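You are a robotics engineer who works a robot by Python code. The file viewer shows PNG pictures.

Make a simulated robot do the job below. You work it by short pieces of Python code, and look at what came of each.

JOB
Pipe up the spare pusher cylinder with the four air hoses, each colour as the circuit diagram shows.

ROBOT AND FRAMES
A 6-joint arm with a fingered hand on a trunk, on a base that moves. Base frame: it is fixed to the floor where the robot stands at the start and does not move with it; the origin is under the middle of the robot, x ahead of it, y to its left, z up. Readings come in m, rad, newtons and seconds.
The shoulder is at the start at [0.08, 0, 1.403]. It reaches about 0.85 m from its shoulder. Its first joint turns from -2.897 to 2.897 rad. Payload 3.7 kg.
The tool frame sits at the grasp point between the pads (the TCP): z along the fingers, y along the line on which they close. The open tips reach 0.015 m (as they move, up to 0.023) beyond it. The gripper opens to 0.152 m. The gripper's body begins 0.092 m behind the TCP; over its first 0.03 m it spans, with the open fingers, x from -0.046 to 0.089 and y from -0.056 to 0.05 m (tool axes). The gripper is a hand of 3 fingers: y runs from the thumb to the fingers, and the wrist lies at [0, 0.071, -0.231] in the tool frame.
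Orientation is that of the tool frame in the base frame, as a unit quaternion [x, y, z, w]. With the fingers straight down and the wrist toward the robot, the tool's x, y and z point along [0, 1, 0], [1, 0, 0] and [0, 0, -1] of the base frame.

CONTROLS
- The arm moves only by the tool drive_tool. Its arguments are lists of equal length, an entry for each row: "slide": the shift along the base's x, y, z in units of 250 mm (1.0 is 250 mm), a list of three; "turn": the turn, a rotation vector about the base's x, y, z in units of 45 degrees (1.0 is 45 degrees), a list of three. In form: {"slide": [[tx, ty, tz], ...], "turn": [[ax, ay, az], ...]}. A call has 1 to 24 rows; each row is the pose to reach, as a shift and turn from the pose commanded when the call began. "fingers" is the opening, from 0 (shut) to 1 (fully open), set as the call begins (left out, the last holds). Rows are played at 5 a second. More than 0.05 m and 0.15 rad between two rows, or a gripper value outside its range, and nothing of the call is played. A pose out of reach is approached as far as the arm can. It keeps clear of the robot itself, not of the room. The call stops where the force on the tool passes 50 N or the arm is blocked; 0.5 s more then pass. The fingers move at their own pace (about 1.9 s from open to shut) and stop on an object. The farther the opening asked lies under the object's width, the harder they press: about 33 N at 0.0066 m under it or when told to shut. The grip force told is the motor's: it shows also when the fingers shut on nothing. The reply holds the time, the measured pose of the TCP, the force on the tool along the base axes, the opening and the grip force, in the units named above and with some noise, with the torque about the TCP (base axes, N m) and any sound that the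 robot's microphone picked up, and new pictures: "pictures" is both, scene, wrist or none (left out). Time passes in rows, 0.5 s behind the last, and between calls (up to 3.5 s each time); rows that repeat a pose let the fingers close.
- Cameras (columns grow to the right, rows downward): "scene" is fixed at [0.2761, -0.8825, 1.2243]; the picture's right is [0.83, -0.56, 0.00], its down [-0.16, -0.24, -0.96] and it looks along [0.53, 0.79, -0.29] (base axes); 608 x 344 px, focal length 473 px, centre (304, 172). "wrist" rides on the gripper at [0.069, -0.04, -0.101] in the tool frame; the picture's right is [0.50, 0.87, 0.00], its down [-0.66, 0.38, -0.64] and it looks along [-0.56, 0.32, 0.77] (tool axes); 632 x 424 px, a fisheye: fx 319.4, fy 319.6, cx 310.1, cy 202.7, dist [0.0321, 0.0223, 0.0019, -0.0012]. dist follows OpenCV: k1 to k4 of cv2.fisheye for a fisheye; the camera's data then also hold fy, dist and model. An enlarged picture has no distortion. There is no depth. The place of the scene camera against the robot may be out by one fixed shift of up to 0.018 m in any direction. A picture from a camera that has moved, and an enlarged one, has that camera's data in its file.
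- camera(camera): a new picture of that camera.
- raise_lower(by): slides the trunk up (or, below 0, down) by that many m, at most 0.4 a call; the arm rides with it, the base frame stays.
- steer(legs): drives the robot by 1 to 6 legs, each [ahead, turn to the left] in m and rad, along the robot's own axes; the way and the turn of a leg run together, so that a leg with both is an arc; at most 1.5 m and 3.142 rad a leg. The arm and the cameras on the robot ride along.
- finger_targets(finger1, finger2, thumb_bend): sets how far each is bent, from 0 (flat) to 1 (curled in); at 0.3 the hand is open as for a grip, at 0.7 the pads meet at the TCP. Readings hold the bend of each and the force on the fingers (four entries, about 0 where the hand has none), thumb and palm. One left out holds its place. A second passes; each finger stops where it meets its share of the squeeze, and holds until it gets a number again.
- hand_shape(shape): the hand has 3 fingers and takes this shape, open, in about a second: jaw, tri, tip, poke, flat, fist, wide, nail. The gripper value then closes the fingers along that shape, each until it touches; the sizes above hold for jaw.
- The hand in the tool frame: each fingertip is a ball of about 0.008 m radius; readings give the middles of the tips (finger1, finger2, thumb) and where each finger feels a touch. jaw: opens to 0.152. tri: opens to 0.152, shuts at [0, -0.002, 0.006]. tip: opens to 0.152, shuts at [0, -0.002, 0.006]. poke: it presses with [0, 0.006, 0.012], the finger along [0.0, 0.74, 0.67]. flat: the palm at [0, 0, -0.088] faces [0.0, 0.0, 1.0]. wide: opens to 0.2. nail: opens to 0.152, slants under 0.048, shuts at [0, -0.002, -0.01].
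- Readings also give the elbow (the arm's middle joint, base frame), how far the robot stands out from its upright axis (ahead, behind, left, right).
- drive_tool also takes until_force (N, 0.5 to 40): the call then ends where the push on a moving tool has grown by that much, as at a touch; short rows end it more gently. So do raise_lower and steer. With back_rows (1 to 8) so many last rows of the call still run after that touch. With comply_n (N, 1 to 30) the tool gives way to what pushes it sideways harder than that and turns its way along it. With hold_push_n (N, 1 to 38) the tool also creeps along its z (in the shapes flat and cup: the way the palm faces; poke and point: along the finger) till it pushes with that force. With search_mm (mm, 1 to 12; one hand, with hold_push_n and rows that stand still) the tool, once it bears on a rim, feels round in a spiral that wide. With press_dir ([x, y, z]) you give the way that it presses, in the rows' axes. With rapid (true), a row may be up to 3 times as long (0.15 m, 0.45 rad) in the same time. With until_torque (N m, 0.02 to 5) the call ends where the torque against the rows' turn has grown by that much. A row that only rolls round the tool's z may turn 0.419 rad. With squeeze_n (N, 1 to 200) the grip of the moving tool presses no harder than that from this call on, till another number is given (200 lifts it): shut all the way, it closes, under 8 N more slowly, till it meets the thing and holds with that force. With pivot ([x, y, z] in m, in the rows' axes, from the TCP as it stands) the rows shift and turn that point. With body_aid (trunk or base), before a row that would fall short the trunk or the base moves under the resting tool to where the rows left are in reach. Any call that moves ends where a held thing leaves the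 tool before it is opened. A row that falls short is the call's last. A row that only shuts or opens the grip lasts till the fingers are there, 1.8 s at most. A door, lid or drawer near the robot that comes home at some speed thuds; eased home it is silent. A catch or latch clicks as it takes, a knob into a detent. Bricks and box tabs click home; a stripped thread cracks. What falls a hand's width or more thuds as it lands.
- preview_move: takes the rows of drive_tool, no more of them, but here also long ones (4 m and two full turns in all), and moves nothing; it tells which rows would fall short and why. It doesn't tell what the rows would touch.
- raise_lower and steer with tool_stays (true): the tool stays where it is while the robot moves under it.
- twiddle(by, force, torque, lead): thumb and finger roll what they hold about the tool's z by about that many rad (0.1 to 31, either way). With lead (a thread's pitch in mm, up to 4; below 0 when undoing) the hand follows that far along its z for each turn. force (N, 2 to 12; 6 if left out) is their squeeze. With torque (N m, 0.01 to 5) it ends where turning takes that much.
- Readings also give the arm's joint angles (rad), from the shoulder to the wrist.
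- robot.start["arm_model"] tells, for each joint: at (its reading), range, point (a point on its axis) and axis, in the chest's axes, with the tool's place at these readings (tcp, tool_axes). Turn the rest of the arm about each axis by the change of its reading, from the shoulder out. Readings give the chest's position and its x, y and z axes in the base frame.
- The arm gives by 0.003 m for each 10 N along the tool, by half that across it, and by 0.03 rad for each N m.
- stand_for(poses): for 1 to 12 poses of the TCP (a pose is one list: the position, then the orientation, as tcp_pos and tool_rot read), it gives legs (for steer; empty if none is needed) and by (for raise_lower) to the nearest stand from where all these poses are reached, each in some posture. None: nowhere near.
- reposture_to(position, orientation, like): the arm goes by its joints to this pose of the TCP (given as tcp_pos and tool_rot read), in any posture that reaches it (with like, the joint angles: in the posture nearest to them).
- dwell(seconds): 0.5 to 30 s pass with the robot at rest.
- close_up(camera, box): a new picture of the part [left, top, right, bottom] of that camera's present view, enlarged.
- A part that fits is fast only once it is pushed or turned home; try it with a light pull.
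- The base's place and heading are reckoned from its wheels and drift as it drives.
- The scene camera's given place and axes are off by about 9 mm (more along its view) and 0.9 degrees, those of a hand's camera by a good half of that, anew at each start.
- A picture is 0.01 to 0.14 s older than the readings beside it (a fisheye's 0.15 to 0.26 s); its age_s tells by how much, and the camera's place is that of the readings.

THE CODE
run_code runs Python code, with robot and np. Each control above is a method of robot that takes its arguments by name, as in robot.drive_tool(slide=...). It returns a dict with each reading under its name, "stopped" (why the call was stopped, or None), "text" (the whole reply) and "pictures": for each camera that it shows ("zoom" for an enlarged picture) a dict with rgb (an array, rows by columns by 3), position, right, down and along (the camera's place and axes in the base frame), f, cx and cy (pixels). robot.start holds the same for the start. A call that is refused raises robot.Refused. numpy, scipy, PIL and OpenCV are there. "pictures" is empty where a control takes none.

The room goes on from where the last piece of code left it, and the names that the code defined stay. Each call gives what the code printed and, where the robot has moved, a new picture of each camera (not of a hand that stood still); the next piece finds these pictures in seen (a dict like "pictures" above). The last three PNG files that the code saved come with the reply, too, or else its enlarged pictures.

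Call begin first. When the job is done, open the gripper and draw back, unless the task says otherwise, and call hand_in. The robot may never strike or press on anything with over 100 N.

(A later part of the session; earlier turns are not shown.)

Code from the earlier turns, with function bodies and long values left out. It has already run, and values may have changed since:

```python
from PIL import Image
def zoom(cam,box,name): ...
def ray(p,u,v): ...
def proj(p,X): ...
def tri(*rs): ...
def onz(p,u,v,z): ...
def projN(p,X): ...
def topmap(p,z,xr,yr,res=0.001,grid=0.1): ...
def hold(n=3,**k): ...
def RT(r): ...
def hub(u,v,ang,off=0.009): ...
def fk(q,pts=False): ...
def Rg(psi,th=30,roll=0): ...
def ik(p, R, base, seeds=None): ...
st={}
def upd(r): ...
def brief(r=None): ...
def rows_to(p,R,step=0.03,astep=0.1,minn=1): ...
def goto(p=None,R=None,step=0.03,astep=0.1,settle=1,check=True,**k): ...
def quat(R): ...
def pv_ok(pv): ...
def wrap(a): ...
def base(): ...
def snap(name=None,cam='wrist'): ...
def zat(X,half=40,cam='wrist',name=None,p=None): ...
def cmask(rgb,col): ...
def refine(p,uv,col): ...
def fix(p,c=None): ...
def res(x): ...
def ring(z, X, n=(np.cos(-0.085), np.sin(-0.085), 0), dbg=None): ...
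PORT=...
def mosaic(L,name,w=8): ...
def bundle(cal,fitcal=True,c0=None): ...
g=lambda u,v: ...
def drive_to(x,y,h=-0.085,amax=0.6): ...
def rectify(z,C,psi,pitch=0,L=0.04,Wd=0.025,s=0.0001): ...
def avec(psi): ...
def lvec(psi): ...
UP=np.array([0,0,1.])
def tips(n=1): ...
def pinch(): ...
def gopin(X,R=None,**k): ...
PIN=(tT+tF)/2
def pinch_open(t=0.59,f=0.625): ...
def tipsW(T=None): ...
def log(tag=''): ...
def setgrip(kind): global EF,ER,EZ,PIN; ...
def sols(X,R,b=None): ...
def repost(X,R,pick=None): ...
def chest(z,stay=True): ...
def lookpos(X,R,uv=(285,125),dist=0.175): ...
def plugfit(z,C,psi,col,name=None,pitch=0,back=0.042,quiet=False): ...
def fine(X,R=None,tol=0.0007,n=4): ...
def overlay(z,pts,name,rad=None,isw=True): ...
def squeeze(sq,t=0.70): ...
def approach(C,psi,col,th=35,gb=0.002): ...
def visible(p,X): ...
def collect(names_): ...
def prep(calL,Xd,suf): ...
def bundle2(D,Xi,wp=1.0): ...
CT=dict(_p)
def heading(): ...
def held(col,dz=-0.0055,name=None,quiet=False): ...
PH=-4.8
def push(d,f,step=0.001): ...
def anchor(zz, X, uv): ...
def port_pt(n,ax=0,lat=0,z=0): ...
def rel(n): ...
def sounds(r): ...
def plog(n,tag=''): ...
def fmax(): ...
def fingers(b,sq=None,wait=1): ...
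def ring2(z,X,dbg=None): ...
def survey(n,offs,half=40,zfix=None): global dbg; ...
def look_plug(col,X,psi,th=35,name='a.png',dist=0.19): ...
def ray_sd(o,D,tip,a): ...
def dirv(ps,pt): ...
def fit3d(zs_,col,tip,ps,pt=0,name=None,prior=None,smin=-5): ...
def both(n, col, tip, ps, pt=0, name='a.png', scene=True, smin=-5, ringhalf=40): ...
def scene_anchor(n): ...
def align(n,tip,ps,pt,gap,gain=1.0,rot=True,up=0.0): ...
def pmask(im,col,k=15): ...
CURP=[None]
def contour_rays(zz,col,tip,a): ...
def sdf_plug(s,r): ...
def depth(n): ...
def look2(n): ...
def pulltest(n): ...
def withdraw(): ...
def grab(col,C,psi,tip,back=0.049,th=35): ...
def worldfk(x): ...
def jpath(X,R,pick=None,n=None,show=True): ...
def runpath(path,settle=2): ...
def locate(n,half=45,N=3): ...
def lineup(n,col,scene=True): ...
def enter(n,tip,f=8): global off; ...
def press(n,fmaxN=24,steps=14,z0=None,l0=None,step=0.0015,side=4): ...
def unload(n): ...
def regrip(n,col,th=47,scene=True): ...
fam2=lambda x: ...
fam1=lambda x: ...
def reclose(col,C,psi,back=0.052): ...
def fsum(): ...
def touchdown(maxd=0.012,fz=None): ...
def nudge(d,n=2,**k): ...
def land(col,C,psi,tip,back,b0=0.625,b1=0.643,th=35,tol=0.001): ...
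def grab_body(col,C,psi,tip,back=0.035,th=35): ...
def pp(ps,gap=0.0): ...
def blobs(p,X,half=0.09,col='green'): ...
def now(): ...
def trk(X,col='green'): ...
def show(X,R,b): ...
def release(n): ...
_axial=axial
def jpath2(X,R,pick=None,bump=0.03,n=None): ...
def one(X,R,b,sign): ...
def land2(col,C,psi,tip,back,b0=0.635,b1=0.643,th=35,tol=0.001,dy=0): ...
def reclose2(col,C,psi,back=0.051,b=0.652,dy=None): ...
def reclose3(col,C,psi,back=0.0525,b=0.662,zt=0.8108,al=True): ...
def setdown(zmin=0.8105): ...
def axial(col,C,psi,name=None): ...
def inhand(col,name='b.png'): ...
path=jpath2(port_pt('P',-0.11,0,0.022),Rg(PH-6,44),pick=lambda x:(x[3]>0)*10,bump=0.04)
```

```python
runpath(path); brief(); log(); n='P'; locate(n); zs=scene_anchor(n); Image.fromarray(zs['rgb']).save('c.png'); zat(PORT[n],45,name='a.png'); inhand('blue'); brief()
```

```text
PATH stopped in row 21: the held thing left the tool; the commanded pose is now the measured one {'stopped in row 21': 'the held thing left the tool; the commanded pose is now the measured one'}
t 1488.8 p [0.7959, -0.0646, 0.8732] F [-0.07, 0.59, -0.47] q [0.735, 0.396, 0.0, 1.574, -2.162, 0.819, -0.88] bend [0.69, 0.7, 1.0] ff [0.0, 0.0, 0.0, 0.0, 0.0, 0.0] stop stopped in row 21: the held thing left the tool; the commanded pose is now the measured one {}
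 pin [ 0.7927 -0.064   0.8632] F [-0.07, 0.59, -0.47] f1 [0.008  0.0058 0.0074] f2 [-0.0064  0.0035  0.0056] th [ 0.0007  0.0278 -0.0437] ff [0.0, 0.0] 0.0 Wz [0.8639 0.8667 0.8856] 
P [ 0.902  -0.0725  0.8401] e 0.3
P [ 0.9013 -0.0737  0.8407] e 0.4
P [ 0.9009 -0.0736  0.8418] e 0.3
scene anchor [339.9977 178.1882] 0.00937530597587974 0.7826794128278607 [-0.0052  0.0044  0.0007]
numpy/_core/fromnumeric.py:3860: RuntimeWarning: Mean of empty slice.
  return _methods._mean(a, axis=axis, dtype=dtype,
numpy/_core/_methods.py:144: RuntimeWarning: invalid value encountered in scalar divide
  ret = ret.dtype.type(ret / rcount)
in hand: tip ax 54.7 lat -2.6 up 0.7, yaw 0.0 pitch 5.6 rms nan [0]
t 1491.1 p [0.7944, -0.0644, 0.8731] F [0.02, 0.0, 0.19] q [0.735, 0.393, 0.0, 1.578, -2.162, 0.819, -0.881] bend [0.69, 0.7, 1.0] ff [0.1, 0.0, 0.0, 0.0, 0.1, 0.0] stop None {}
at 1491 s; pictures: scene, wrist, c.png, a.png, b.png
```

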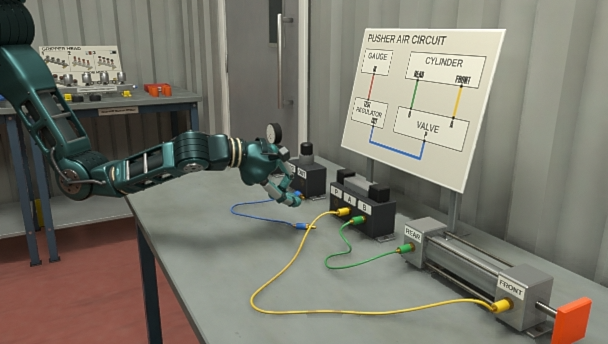

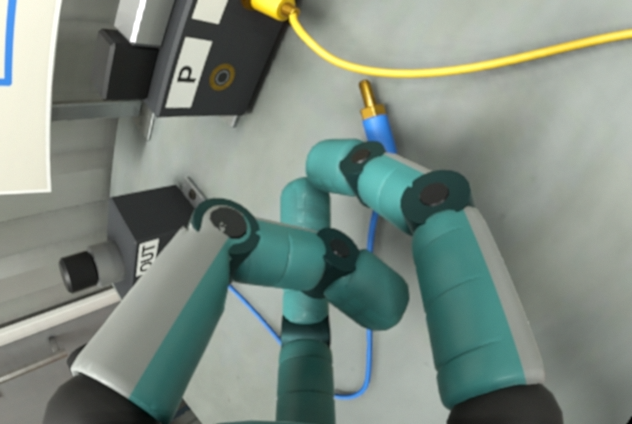

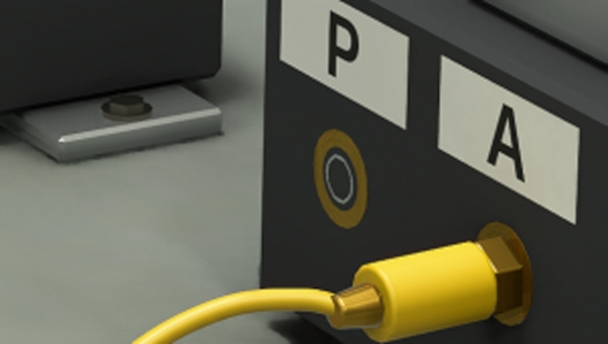

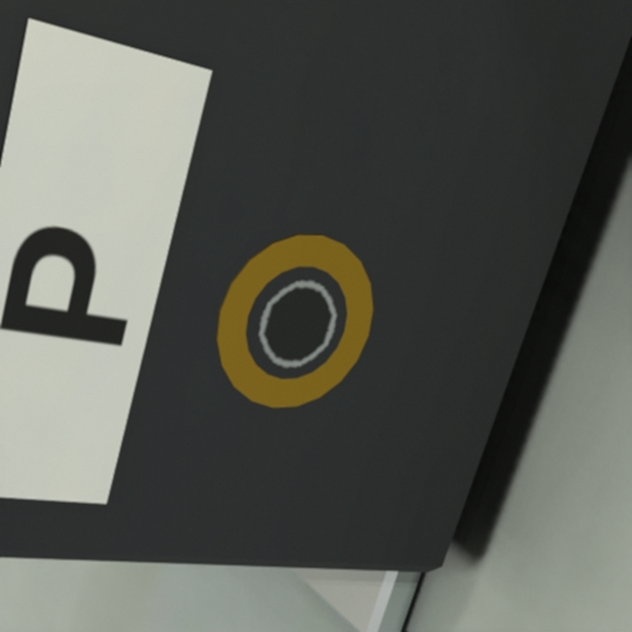

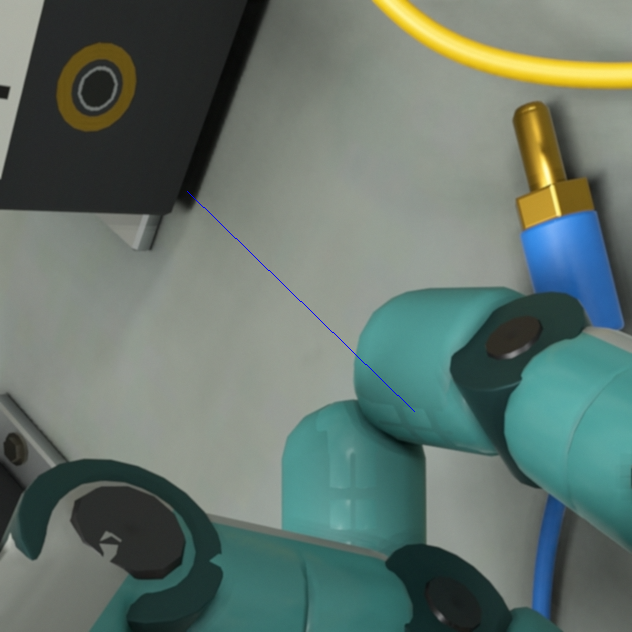

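```python
fingers(0.61,12); X=np.array([0.80,-0.075,0.8075]); R=Rg(-55,35)
path=jpath2(lookpos(X,R,(290,115),0.195)+R@PIN,R,pick=fam2,bump=0.04); runpath(path); tips()
o,im=blobs(snap(),X,0.08,'blue'); print(o); C,psi,tip=look_plug('blue',o[0][0],o[0][1]); brief()
```

```text
[ 0.73  0.36  1.6  -2.12  0.77 -0.93] pinch [ 0.791 -0.063  0.866] wrist [ 0.582 -0.017  0.985] z [ 0.71 -0.16 -0.69] y [-0.68  0.13 -0.72]
[ 0.69  0.23  1.68 -1.87  0.49 -1.21] pinch [ 0.786 -0.058  0.885] wrist [0.566 0.024 0.952] z [ 0.8  -0.31 -0.51] y [-0.5   0.13 -0.86]
[ 0.6   0.15  1.72 -1.62  0.21 -1.48] pinch [ 0.782 -0.053  0.897] wrist [0.571 0.064 0.935] z [ 0.8  -0.45 -0.4 ] y [-0.36  0.18 -0.92]
[ 0.49  0.12  1.76 -1.37 -0.08 -1.76] pinch [ 0.777 -0.048  0.9  ] wrist [0.587 0.1   0.936] z [ 0.73 -0.56 -0.39] y [-0.29  0.27 -0.92]
[ 0.39  0.15  1.79 -1.12 -0.36 -2.04] pinch [ 0.773 -0.044  0.894] wrist [0.608 0.126 0.953] z [ 0.62 -0.62 -0.48] y [-0.28  0.4  -0.87]
[ 0.34  0.22  1.8  -0.87 -0.64 -2.32] pinch [ 0.768 -0.039  0.878] wrist [0.631 0.134 0.982] z [ 0.49 -0.59 -0.64] y [-0.34  0.54 -0.77]
[ 0.35  0.34  1.76 -0.62 -0.92 -2.6 ] pinch [ 0.764 -0.034  0.858] wrist [0.657 0.118 1.016] z [ 0.33 -0.47 -0.82] y [-0.47  0.67 -0.57]
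[(array([ 0.8054, -0.0838,  0.8075]), np.float64(-45.15544640295094))]
plug C [ 0.8038 -0.0831  0.8075] psi -44.4 tip [ 0.827  -0.1058  0.8075] w stem 6.50 body 14.92 n 95/169
t 1504.3 p [0.7682, -0.0537, 0.862] F [0.05, 0.13, -0.03] q [0.461, 0.319, 0.0, 1.773, -0.286, -0.812, -2.89] bend [0.61, 0.61, 1.0] ff [0.0, 0.0, 0.0, 0.0, 0.0, 0.1] stop None {}
at 1504 s; pictures: scene, wrist, a.png
```

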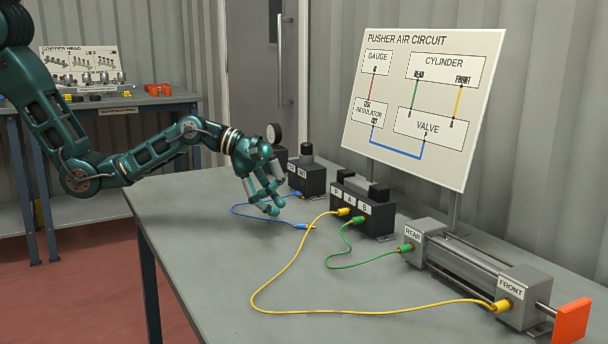

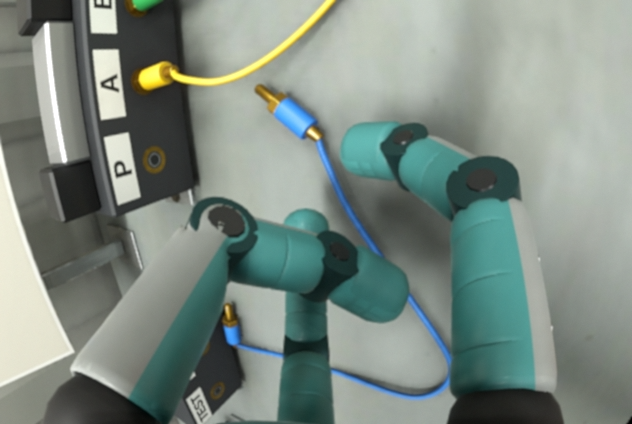

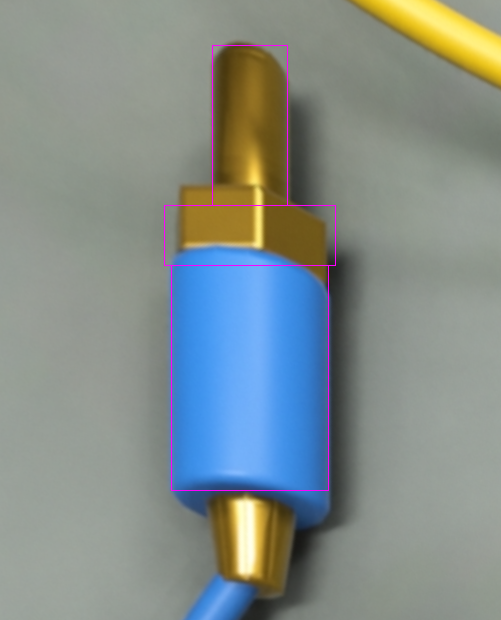

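```python
def grab_body2(col,C,psi,tip,back=0.034,dy=0,th=35):
    C,psi,tip,za=land2(col,C,psi,tip,back,th=th,b0=0.63,b1=0.643,tol=0.003,dy=dy)
    nudge([0,0,0.0006],1)
    fingers(0.70,5,3); log('light'); fingers(0.70,13); log('sq')
    C,psi,tip,ax,lat,zb=axial(col,C,psi); Image.fromarray(np.hstack([za['rgb'],zb['rgb']])).save('a.png'); return C,psi,tip
C,psi,tip=grab_body2('blue',C,psi,tip,0.034,dy=-8); brief()
```

```text
above pin [ 0.8014 -0.0835  0.8204] F [0.08, -0.32, -0.01] f1 [0.0192 0.0114 0.0073] f2 [-0.0191  0.0112  0.0061] th [-0.0006  0.0302 -0.0395] ff [0.0, 0.0] 0.0 Wz [0.8173 0.8184 0.8449] 
PIN behind tip 30.8 mm, rear lateral 1.1 mm, yaw 7.1
PIN behind tip 34.4 mm, rear lateral -0.5 mm, yaw 7.1
NUDGE stopped in row 3: the held thing left the tool; the commanded pose is now the measured one
PIN behind tip 34.6 mm, rear lateral -0.7 mm, yaw 6.9
down pin [ 0.801  -0.0809  0.8118] F [-0.06, 0.47, 1.36] f1 [0.0173 0.0102 0.0058] f2 [-0.0167  0.0093  0.0054] th [-0.0006  0.0302 -0.0395] ff [1.3, 0.0] 0.0 Wz [0.8107 0.8114 0.8363] [[0.0126, 0.0124, 0.0155], None, None]
light pin [ 0.8011 -0.0809  0.8117] F [0.25, -0.12, 0.46] f1 [0.0135 0.0077 0.0072] f2 [-0.0146  0.0088  0.0068] th [ 0.0004  0.0281 -0.041 ] ff [1.0, 1.2] 0.0 Wz [0.8108 0.8105 0.8386] [[0.0059, 0.0092, 0.0078], [-0.0085, 0.0098, 0.0097], None]
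sq pin [ 0.8011 -0.0803  0.8123] F [-0.2, 0.36, 1.87] f1 [0.0119 0.0077 0.0091] f2 [-0.0156  0.0083  0.0082] th [-0.0001  0.0287 -0.0402] ff [3.0, 3.9] 0.0 Wz [0.8098 0.8102 0.8382] [[0.0058, 0.0094, 0.0097], [-0.0095, 0.0093, 0.0116], None]
PIN behind tip 36.2 mm, rear lateral 0.0 mm, yaw 8.0
t 1527.3 p [0.804, -0.084, 0.8217] F [-0.2, 0.36, 1.87] q [0.424, 0.438, 0.0, 1.419, -0.606, -0.66, -2.541] bend [0.66, 0.65, 1.0] ff [3.0, 3.9, 0.0, 0.0, 0.0, 0.0] stop None {}
at 1527 s; pictures: scene, wrist, a.png
```

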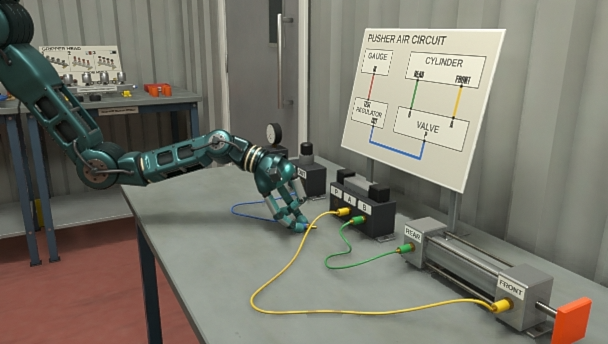

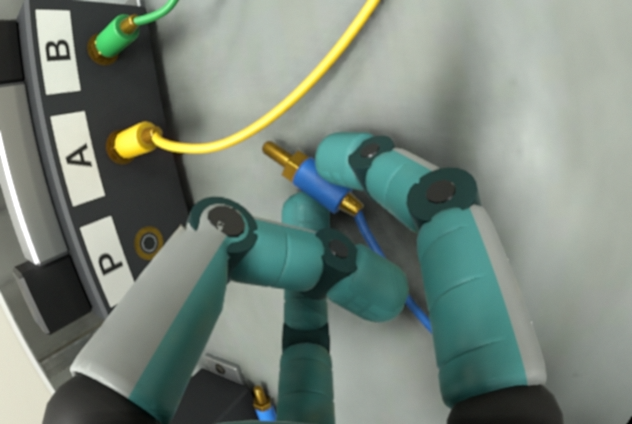

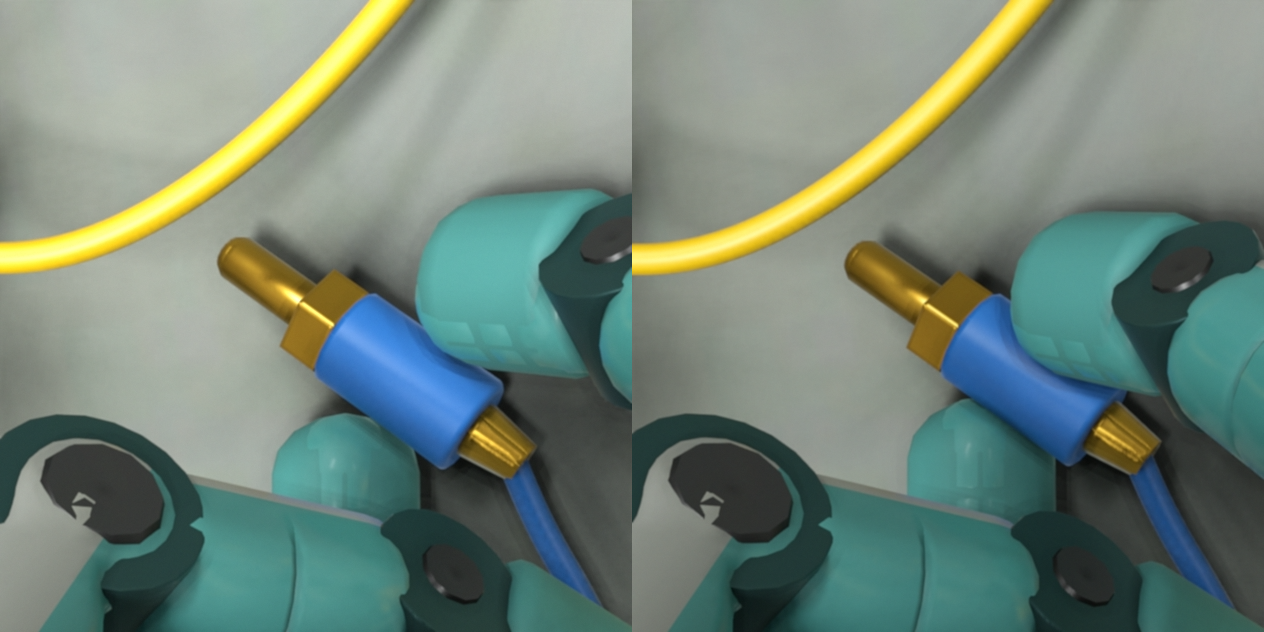

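```python
nudge([-0.004,0.004,0.006],3); gopin([0.76,-0.05,0.835],Rg(-56,35),step=0.008); gopin([0.70,-0.05,0.84],Rg(-58,35),step=0.008); chest(1.28,True); log()
for X in ([0.72,-0.055,0.85],[0.785,-0.055,0.811]): print(show(X,Rg(-22,35),base()))
path=jpath2([0.72,-0.055,0.85],Rg(-22,37),pick=lambda x:(x[3]>0)*10,bump=0.03)
```

```text
pin [ 0.7009 -0.0499  0.8406] F [0.2, 0.4, -0.5] f1 [0.0119 0.0077 0.0091] f2 [-0.0157  0.0087  0.0081] th [-0.0001  0.0287 -0.0402] ff [2.2, 2.2] 0.0 Wz [0.8381 0.8384 0.8666] [[0.006, 0.0086, 0.0093], [-0.008, 0.0086, 0.0112], None]
[[0.74, 0.22, 1.69, 0.69, -0.76, 2.47], [0.74, 0.22, 1.69, -2.45, 0.76, -0.68]]
[[0.62, 0.34, 1.35, 0.73, -0.52, 2.38], [0.62, 0.34, 1.35, -2.41, 0.52, -0.76]]
[ 0.44  0.13  1.76 -0.72 -0.7  -2.43] pinch [ 0.701 -0.05   0.843] wrist [0.599 0.112 0.994] z [ 0.33 -0.51 -0.8 ] y [-0.42  0.68 -0.6 ]
[ 0.45  0.04  1.77 -0.99 -0.47 -2.15] pinch [ 0.704 -0.051  0.859] wrist [0.575 0.124 0.969] z [ 0.45 -0.6  -0.66] y [-0.36  0.56 -0.75]
[ 0.5  -0.    1.75 -1.26 -0.24 -1.88] pinch [ 0.707 -0.052  0.87 ] wrist [0.553 0.119 0.951] z [ 0.56 -0.61 -0.56] y [-0.35  0.44 -0.83]
[ 0.59 -0.01  1.74 -1.54 -0.01 -1.6 ] pinch [ 0.71  -0.052  0.875] wrist [0.533 0.1   0.945] z [ 0.65 -0.56 -0.52] y [-0.39  0.34 -0.86]
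[ 0.68  0.01  1.73 -1.81  0.22 -1.32] pinch [ 0.713 -0.053  0.873] wrist [0.521 0.075 0.951] z [ 0.69 -0.47 -0.55] y [-0.47  0.29 -0.84]
[ 0.74  0.08  1.73 -2.08  0.45 -1.05] pinch [ 0.716 -0.054  0.865] wrist [0.521 0.047 0.969] z [ 0.68 -0.36 -0.64] y [-0.59  0.27 -0.77]
[ 0.75  0.18  1.7  -2.35  0.68 -0.77] pinch [ 0.719 -0.055  0.852] wrist [0.538 0.021 0.996] z [ 0.58 -0.24 -0.78] y [-0.72  0.29 -0.63]
at 1534 s; pictures: scene, wrist
```

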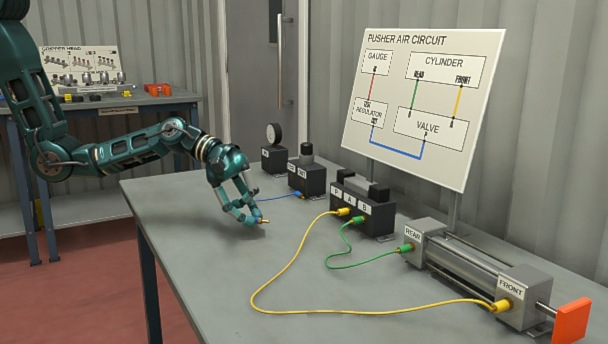

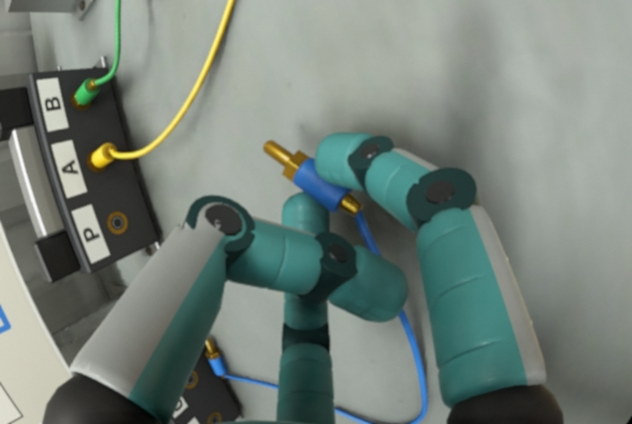

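```python
runpath(path); log(); gopin([0.79,-0.058,0.83],Rg(-22,35),step=0.008,settle=2); log(); zat(np.array([0.80,0.03,0.82]),36,'scene','c.png'); brief()
```

```text
pin [ 0.7214 -0.0541  0.8501] F [-0.32, -0.03, -0.13] f1 [0.012  0.0084 0.0082] f2 [-0.0157  0.0087  0.0081] th [-0.0001  0.0287 -0.0402] ff [2.1, 2.2] 0.1 Wz [0.848  0.8479 0.8747] [[0.0058, 0.008, 0.0086], [-0.0084, 0.0085, 0.0102], None]
 pin [ 0.7892 -0.0586  0.8319] F [0.01, 0.19, -0.05] f1 [0.012  0.0084 0.0082] f2 [-0.0157  0.0087  0.0081] th [-0.0001  0.0287 -0.0402] ff [2.2, 2.2] 0.0 Wz [0.8298 0.8296 0.8573] [[0.0062, 0.0089, 0.0087], [-0.0077, 0.0086, 0.0106], None]
t 1544.9 p [0.7935, -0.0603, 0.8413] F [0.01, 0.19, -0.05] q [0.625, 0.347, 0.0, 1.419, -2.475, 0.569, -0.682] bend [0.66, 0.65, 0.99] ff [2.2, 2.2, 0.0, 0.0, 0.0, 0.0] stop None {}
at 1545 s; pictures: scene, wrist, c.png
```

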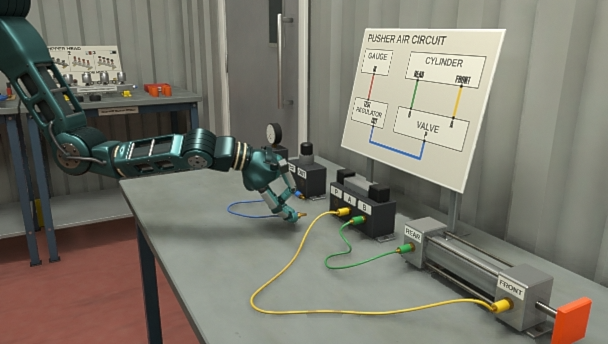

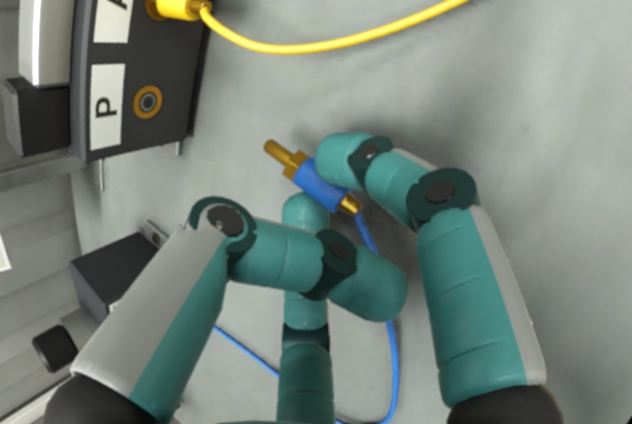

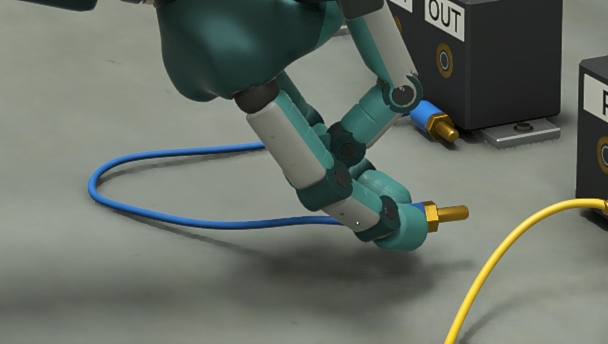

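```python
def body2ferrule(col,back=0.049):
    setdown(); fingers(0.64,12,2); nudge([0,0,0.001],1); log('open')
    o,im=blobs(snap(),pinch(),0.07,col); print(o)
    C=o[0][0]; psi=heading() if o[0][1] is None else o[0][1]
    z=zat(pinch()+0.018*avec(heading()),95); C,psi,tip=plugfit(z,C,psi,col,'b.png')
    C,psi,tip,ax,lat,za=axial(col,C,psi)
    gopin(pinch()+(ax-back)*avec(psi)+lat*lvec(psi),Rg(psi,35),step=0.005,astep=0.04,settle=2)
    return reclose3(col,C,psi,back=back,b=0.652,zt=0.8112)
C,psi,tip=body2ferrule('blue'); brief()
```

```text
on table pin [ 0.7918 -0.0573  0.8124] F [-0.15, -0.23, -0.34] f1 [0.012  0.0084 0.0082] f2 [-0.0157  0.0087  0.0081] th [-0.0001  0.0287 -0.0402] ff [2.2, 2.1] 0.1 Wz [0.8103 0.8101 0.8378] [[0.0066, 0.0081, 0.0092], [-0.0084, 0.009, 0.0091], None]
open pin [ 0.7902 -0.06    0.813 ] F [0.01, 0.35, 0.56] f1 [0.0153 0.0088 0.0088] f2 [-0.0153  0.0077  0.0084] th [-0.0001  0.0287 -0.0402] ff [0.7, 0.1] 0.1 Wz [0.8102 0.811  0.8384] [[0.0132, 0.0125, 0.0177], None, None]
[(array([ 0.7941, -0.0601,  0.8075]), np.float64(-26.150025484949715))]
plug C [ 0.7947 -0.0601  0.8075] psi -25.5 tip [ 0.8241 -0.0741  0.8075] w stem 6.69 body 14.76 n 95/86
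PIN behind tip 36.6 mm, rear lateral -1.1 mm, yaw -3.5
PIN behind tip 42.9 mm, rear lateral 0.6 mm, yaw -1.9
PIN behind tip 42.9 mm, rear lateral 0.6 mm, yaw -1.9
PIN behind tip 49.8 mm, rear lateral -0.5 mm, yaw -1.6
ready pin [ 0.7747 -0.0513  0.8117] F [0.02, 0.12, 0.2] f1 [0.015  0.0085 0.0062] f2 [-0.0148  0.0085  0.0057] th [-0.0001  0.0287 -0.0402] ff [0.0, 0.1] 0.0 Wz [0.8111 0.8115 0.8378] 
closed pin [ 0.7747 -0.0511  0.8114] F [-0.04, 0.24, -0.31] f1 [0.0085 0.0045 0.0075] f2 [-0.0081  0.0057  0.0069] th [ 0.0009  0.0287 -0.0448] ff [3.0, 2.0] 0.0 Wz [0.812  0.8118 0.8412] [[0.0049, 0.0059, 0.0099], [-0.0039, 0.0033, 0.0104], None]
PIN behind tip 55.0 mm, rear lateral -1.1 mm, yaw 2.4
t 1560.5 p [0.779, -0.0531, 0.8207] F [-0.04, 0.24, -0.31] q [0.613, 0.288, 0.0, 1.445, -2.562, 0.517, -0.597] bend [0.68, 0.69, 1.0] ff [3.0, 2.0, 0.0, 0.0, 0.0, 0.1] stop None {}
at 1561 s; pictures: scene, wrist, b.png, a.png
```

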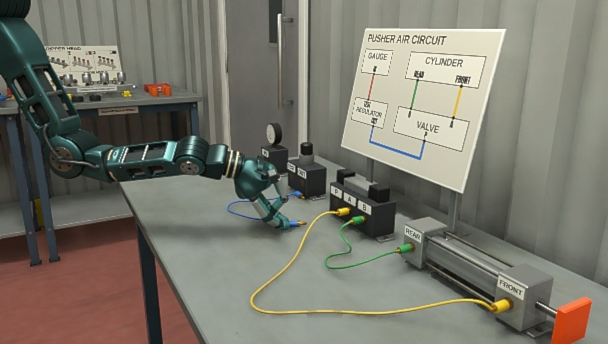

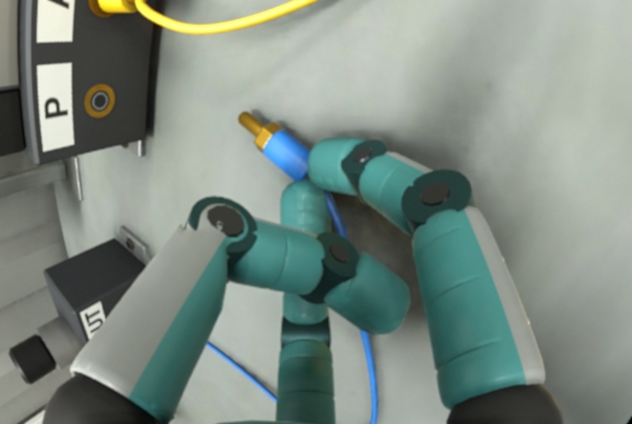

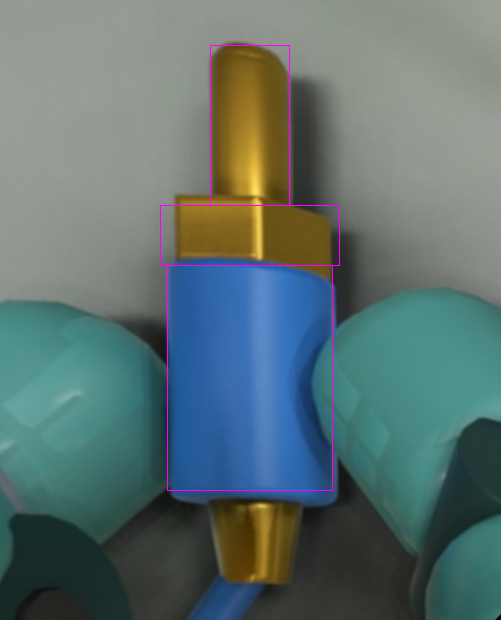

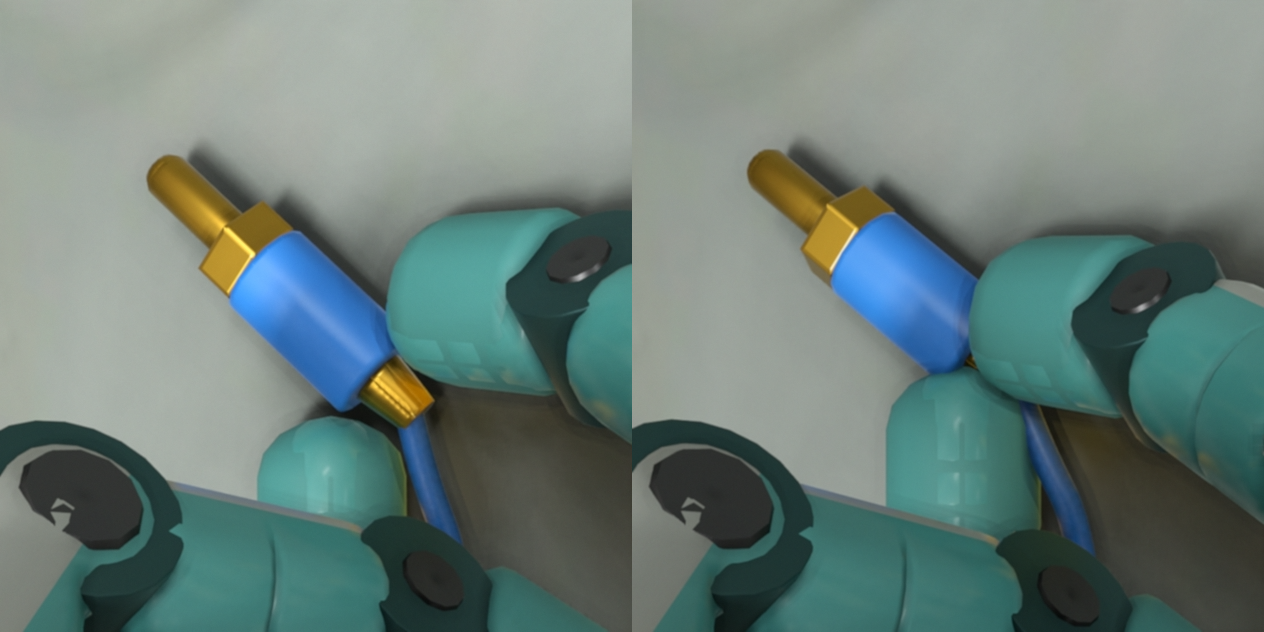

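```python
fingers(0.717,16); log('sq')
for i in range(2): nudge([0,0,0.007],3); log()
gopin(port_pt('P',-0.105,0.003,0.012),Rg(PH-5,41),step=0.005,astep=0.03,settle=2); chest(1.235,True); log(); inhand('blue'); brief()
```

```text
sq pin [ 0.7747 -0.0512  0.8113] F [0.1, 0.55, -0.1] f1 [0.0059 0.0042 0.0043] f2 [-0.0089  0.0047  0.006 ] th [ 0.0003  0.0287 -0.0437] ff [6.1, 5.0] 0.0 Wz [0.8147 0.813  0.8404] [[0.0032, 0.0038, 0.0094], [-0.0073, 0.0047, 0.0147], None]
 pin [ 0.772 -0.053  0.818] F [0.0, -0.44, -0.35] f1 [0.0059 0.0042 0.0043] f2 [-0.0089  0.0047  0.006 ] th [ 0.0003  0.0287 -0.0437] ff [6.2, 5.2] 0.1 Wz [0.8214 0.8197 0.8471] [[0.0029, 0.0037, 0.0105], [-0.007, 0.0042, 0.0141], None]
 pin [ 0.7746 -0.0542  0.8253] F [-0.03, 0.3, -0.49] f1 [0.0059 0.0042 0.0043] f2 [-0.0089  0.0047  0.006 ] th [ 0.0003  0.0287 -0.0437] ff [6.2, 5.5] 0.0 Wz [0.8287 0.827  0.8543] [[0.0037, 0.0041, 0.0105], [-0.0067, 0.004, 0.0144], None]
 pin [ 0.7952 -0.0587  0.8534] F [1.0, -0.1, -0.5] f1 [0.0059 0.0042 0.0043] f2 [-0.0089  0.0047  0.006 ] th [ 0.0003  0.0287 -0.0437] ff [5.9, 5.7] 0.1 Wz [0.8572 0.8556 0.8771] [[0.003, 0.0028, 0.0116], [-0.0077, 0.0033, 0.0149], None]
in hand: tip ax 51.7 lat 1.3 up 7.8, yaw 3.1 pitch 11.9 rms 0.06 [214]
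t 1568.7 p [0.7988, -0.0593, 0.8632] F [1.0, -0.1, -0.5] q [0.719, 0.403, 0.0, 1.508, -2.157, 0.815, -0.916] bend [0.71, 0.69, 1.0] ff [5.9, 5.7, 0.0, 0.0, 0.1, 0.1] stop None {}
at 1569 s; pictures: scene, wrist, b.png
```

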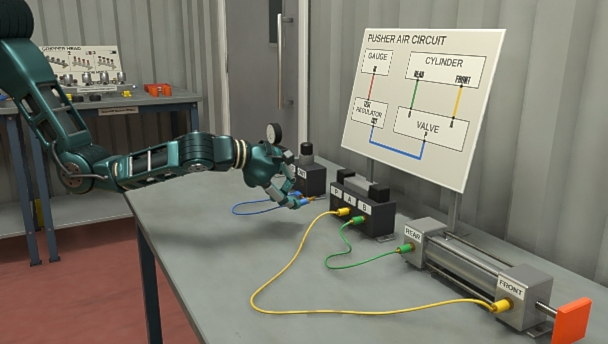

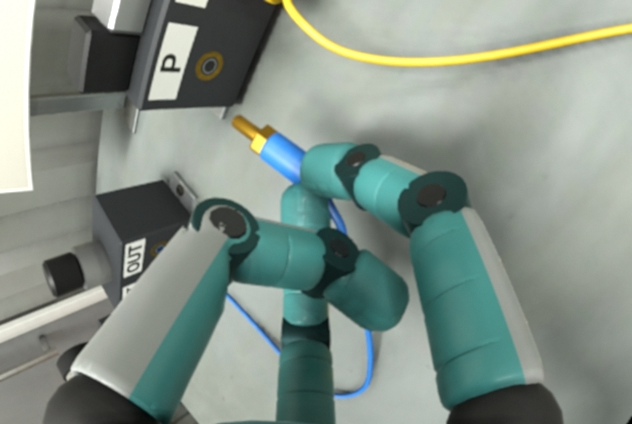

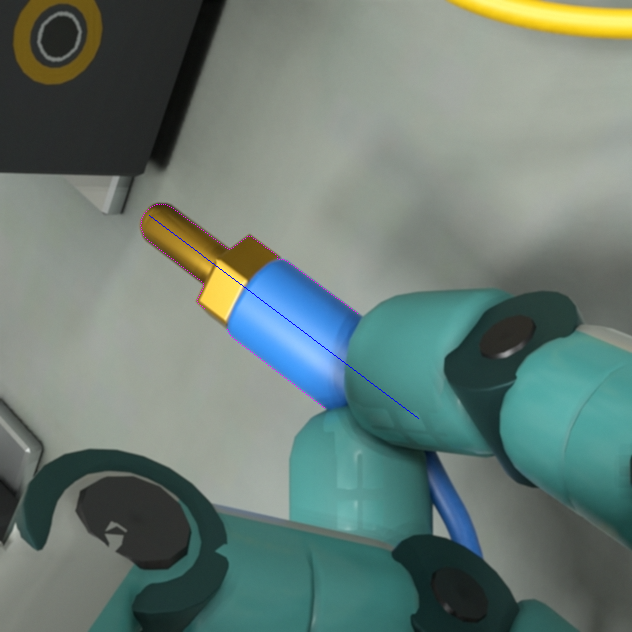

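```python
print(show(port_pt('P',-0.04),Rg(PH-3,29),base())); chest(1.25,True); locate('P'); scene_anchor('P'); tip,ps,pt=lineup('P','blue'); log(); brief(); look2('P')
```

```text
[[0.6, 0.72, 1.05, 0.8, -0.8, 2.29], [0.6, 0.72, 1.05, -2.34, 0.8, -0.85]]
P [ 0.9015 -0.074   0.8419] e 0.4
P [ 0.9026 -0.0725  0.8403] e 0.3
P [ 0.9017 -0.0735  0.8418] e 0.4
scene anchor [334.1806 178.5371] 0.00939251487235861 0.8949820164755948 [-0.0047  0.0043  0.0013]
in hand: tip ax 51.9 lat 0.9 up 8.6, yaw 2.8 pitch 12.5 rms 0.06 [218]
tip ax -16.5 lat 0.1 up -0.8 mm, yaw -1.9 pitch 10.9 rms 0.11 [258, 129] shift [ 0.5148 -1.6604 -0.2443] ring [-1.0612  1.4212  0.7185]
tip ax -11.9 lat -0.6 up 0.7 mm, yaw -0.7 pitch 1.0 rms 0.09 [260, 116] shift [ 0.3349 -0.0049  0.2496] ring [-0.8017 -0.2924  0.3709]
 pin [ 0.8358 -0.0662  0.8444] F [0.01, -0.02, -0.36] f1 [0.0059 0.0042 0.0043] f2 [-0.0082  0.0055  0.0064] th [ 0.0003  0.0287 -0.0437] ff [5.7, 4.8] 0.0 Wz [0.8475 0.8449 0.8767] [[0.0034, 0.003, 0.0122], [-0.0065, 0.0022, 0.0139], None]
t 1575.0 p [0.8412, -0.0668, 0.8533] F [0.01, -0.02, -0.36] q [0.637, 0.604, 0.0, 1.222, -2.344, 0.85, -0.84] bend [0.71, 0.7, 1.0] ff [5.7, 4.8, 0.0, 0.0, 0.0, 0.0] stop None {}
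at 1575 s; pictures: scene, wrist, a.png, b.png, c.png
```

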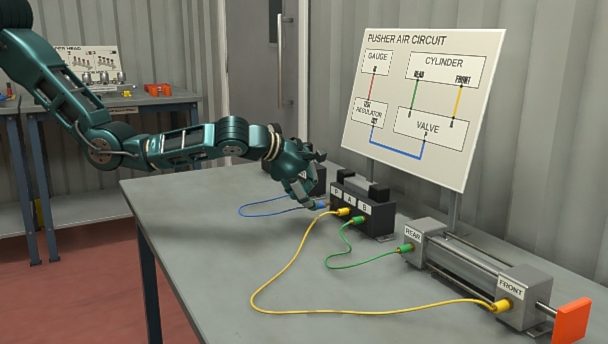

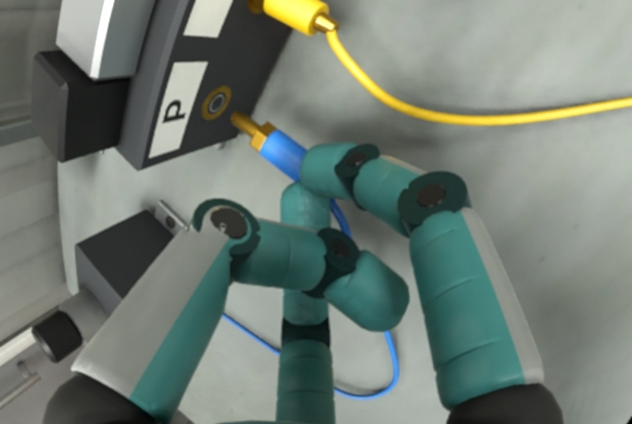

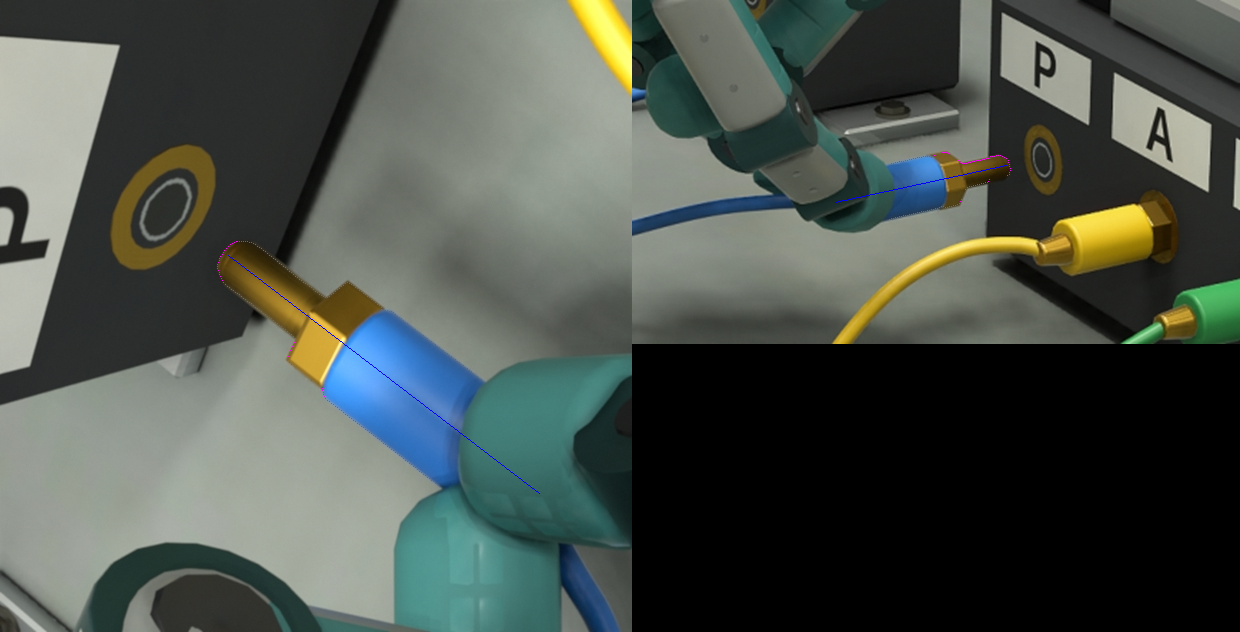

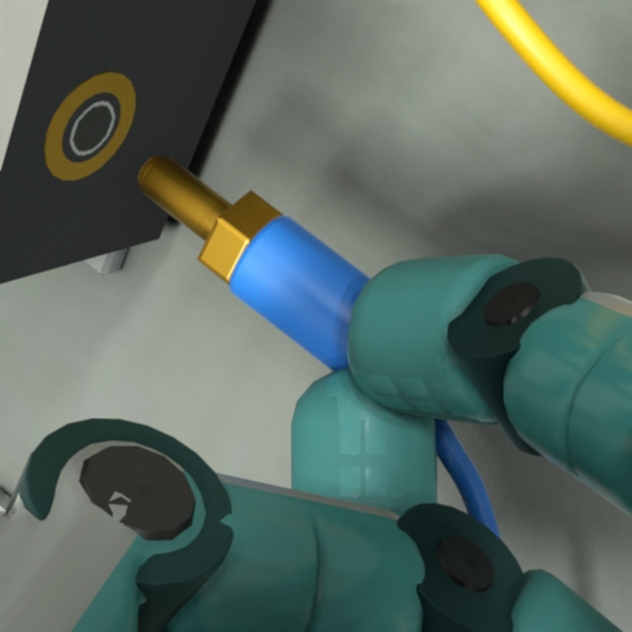

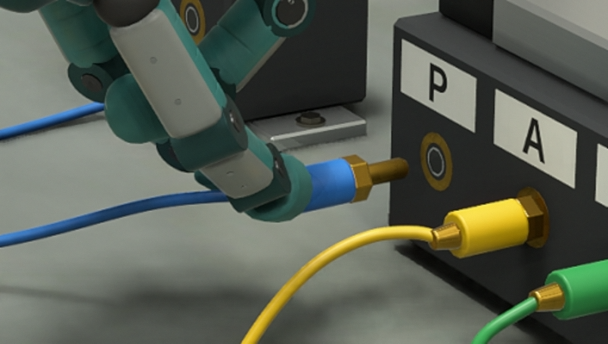

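```python
z0,l0=enter('P',tip); r=press('P',17,18,z0,l0,side=3); print(r); look2('P'); brief()
```

```text
STOPPED stopped in row 15: the force on the tool changed by as much as was asked; the commanded pose now lies on the row's line, as far along as the tool got
depth -2.1 rel [-0.0567  0.0006  0.0028] Fa -0.5 Fl 0.1 Fz -0.7 ff [5.6, 3.9] x [0.0073, -0.0058] [[0.0045, 0.0064, 0.0127], [-0.0032, 0.008, 0.0155]] 
0 rel [-0.0537  0.0022  0.0021] Fa -2.3 Fl 0.3 Fz -0.1 ff [4.8, 4.6] x [0.0078, -0.0068] [[0.0033, 0.0083, 0.0136], [-0.0034, 0.0055, 0.0143]] 
1 rel [-0.0542  0.0023  0.0032] Fa -5.0 Fl 0.5 Fz -0.3 ff [6.5, 6.1] x [0.008, -0.0068] [[0.0032, 0.0071, 0.0124], [-0.004, 0.0043, 0.0146]] 
NUDGE stopped in row 4: the held thing left the tool; the commanded pose is now the measured one
2 rel [-0.0502  0.0021  0.0035] Fa -3.5 Fl 0.1 Fz 0.0 ff [0.0, 0.0] x [0.0062, -0.0069] None {'stopped in row 4': 'the held thing left the tool; the commanded pose is now the measured one'}
False
t 1582.8 p [0.8575, -0.0677, 0.8538] F [-3.47, 0.41, 0.03] q [0.616, 0.649, 0.0, 1.136, -2.335, 0.806, -0.86] bend [0.7, 0.7, 1.0] ff [0.0, 0.0, 0.0, 0.0, 0.0, 0.0] stop stopped in row 4: the held thing left the tool; the commanded pose is now the measured one {}
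at 1583 s; pictures: scene, wrist, b.png, c.png
```

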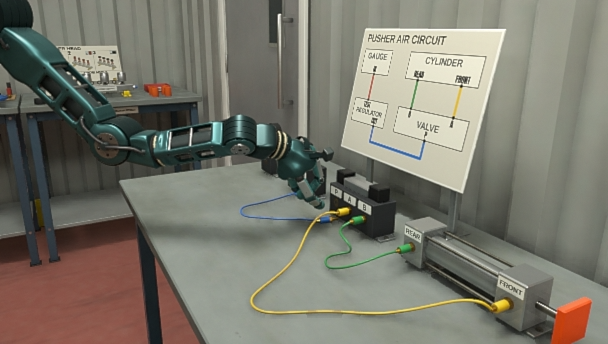

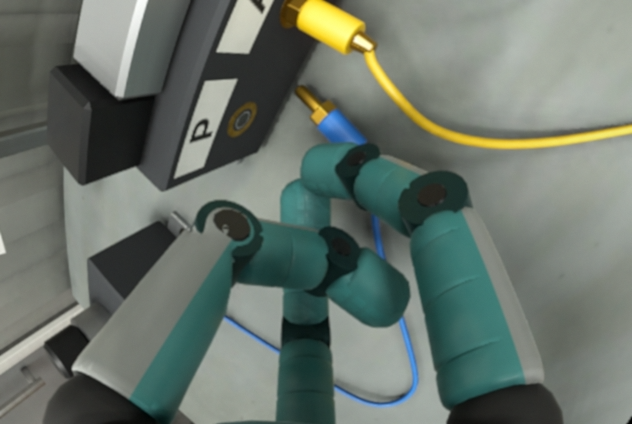

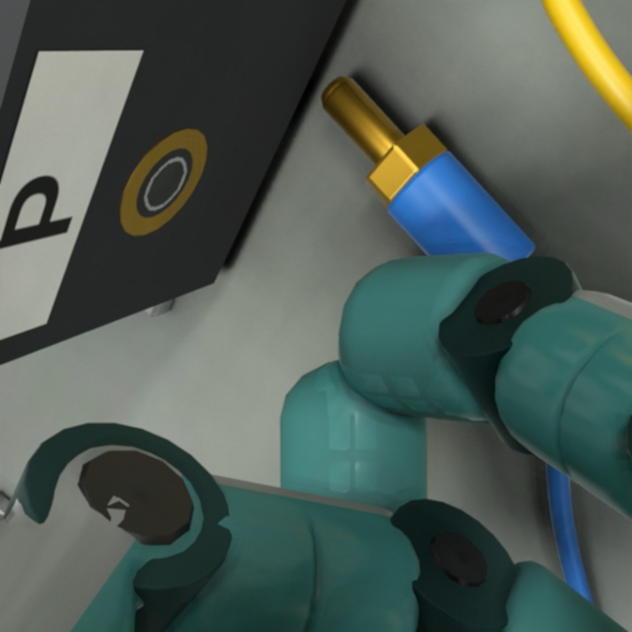

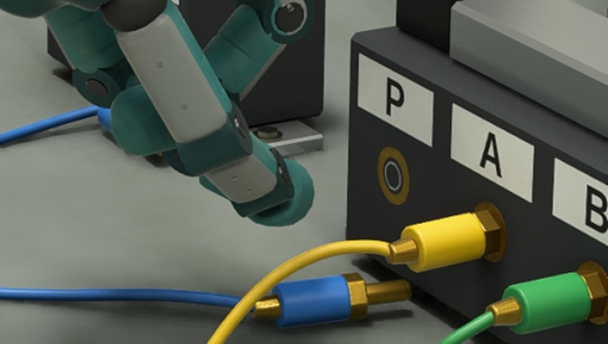

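```python
gopin(pinch()+[-0.03,0.01,0.03],step=0.01); fingers(0.61,12); chest(1.30,True)
gopin([0.72,-0.03,0.93],Rg(-15,37),step=0.02,settle=2); tips(); brief()
p=snap('a.png'); Image.fromarray(topmap(fix(p),0.8075,(0.62,0.96),(-0.18,0.22),res=0.0006,grid=0.05)).save('b.png'); print(blobs(p,[0.86,0.0],0.15,'blue')[0]); zat(np.array([0.80,0.03,0.82]),36,'scene','c.png')
```

```text
t 1592.1 p [0.7276, -0.0305, 0.9403] F [0.02, -0.47, -0.1] q [0.761, 0.227, 0.0, 1.892, -2.4, 0.969, -0.63] bend [0.61, 0.61, 1.0] ff [0.1, 0.1, 0.0, 0.1, 0.0, 0.0] stop None {}
[(array([ 0.8688, -0.0811,  0.8075]), np.float64(-17.106276813922204)), (array([0.9104, 0.1013, 0.8075]), np.float64(-99.40047176579014))]
at 1592 s; pictures: scene, wrist, a.png, b.png, c.png
```

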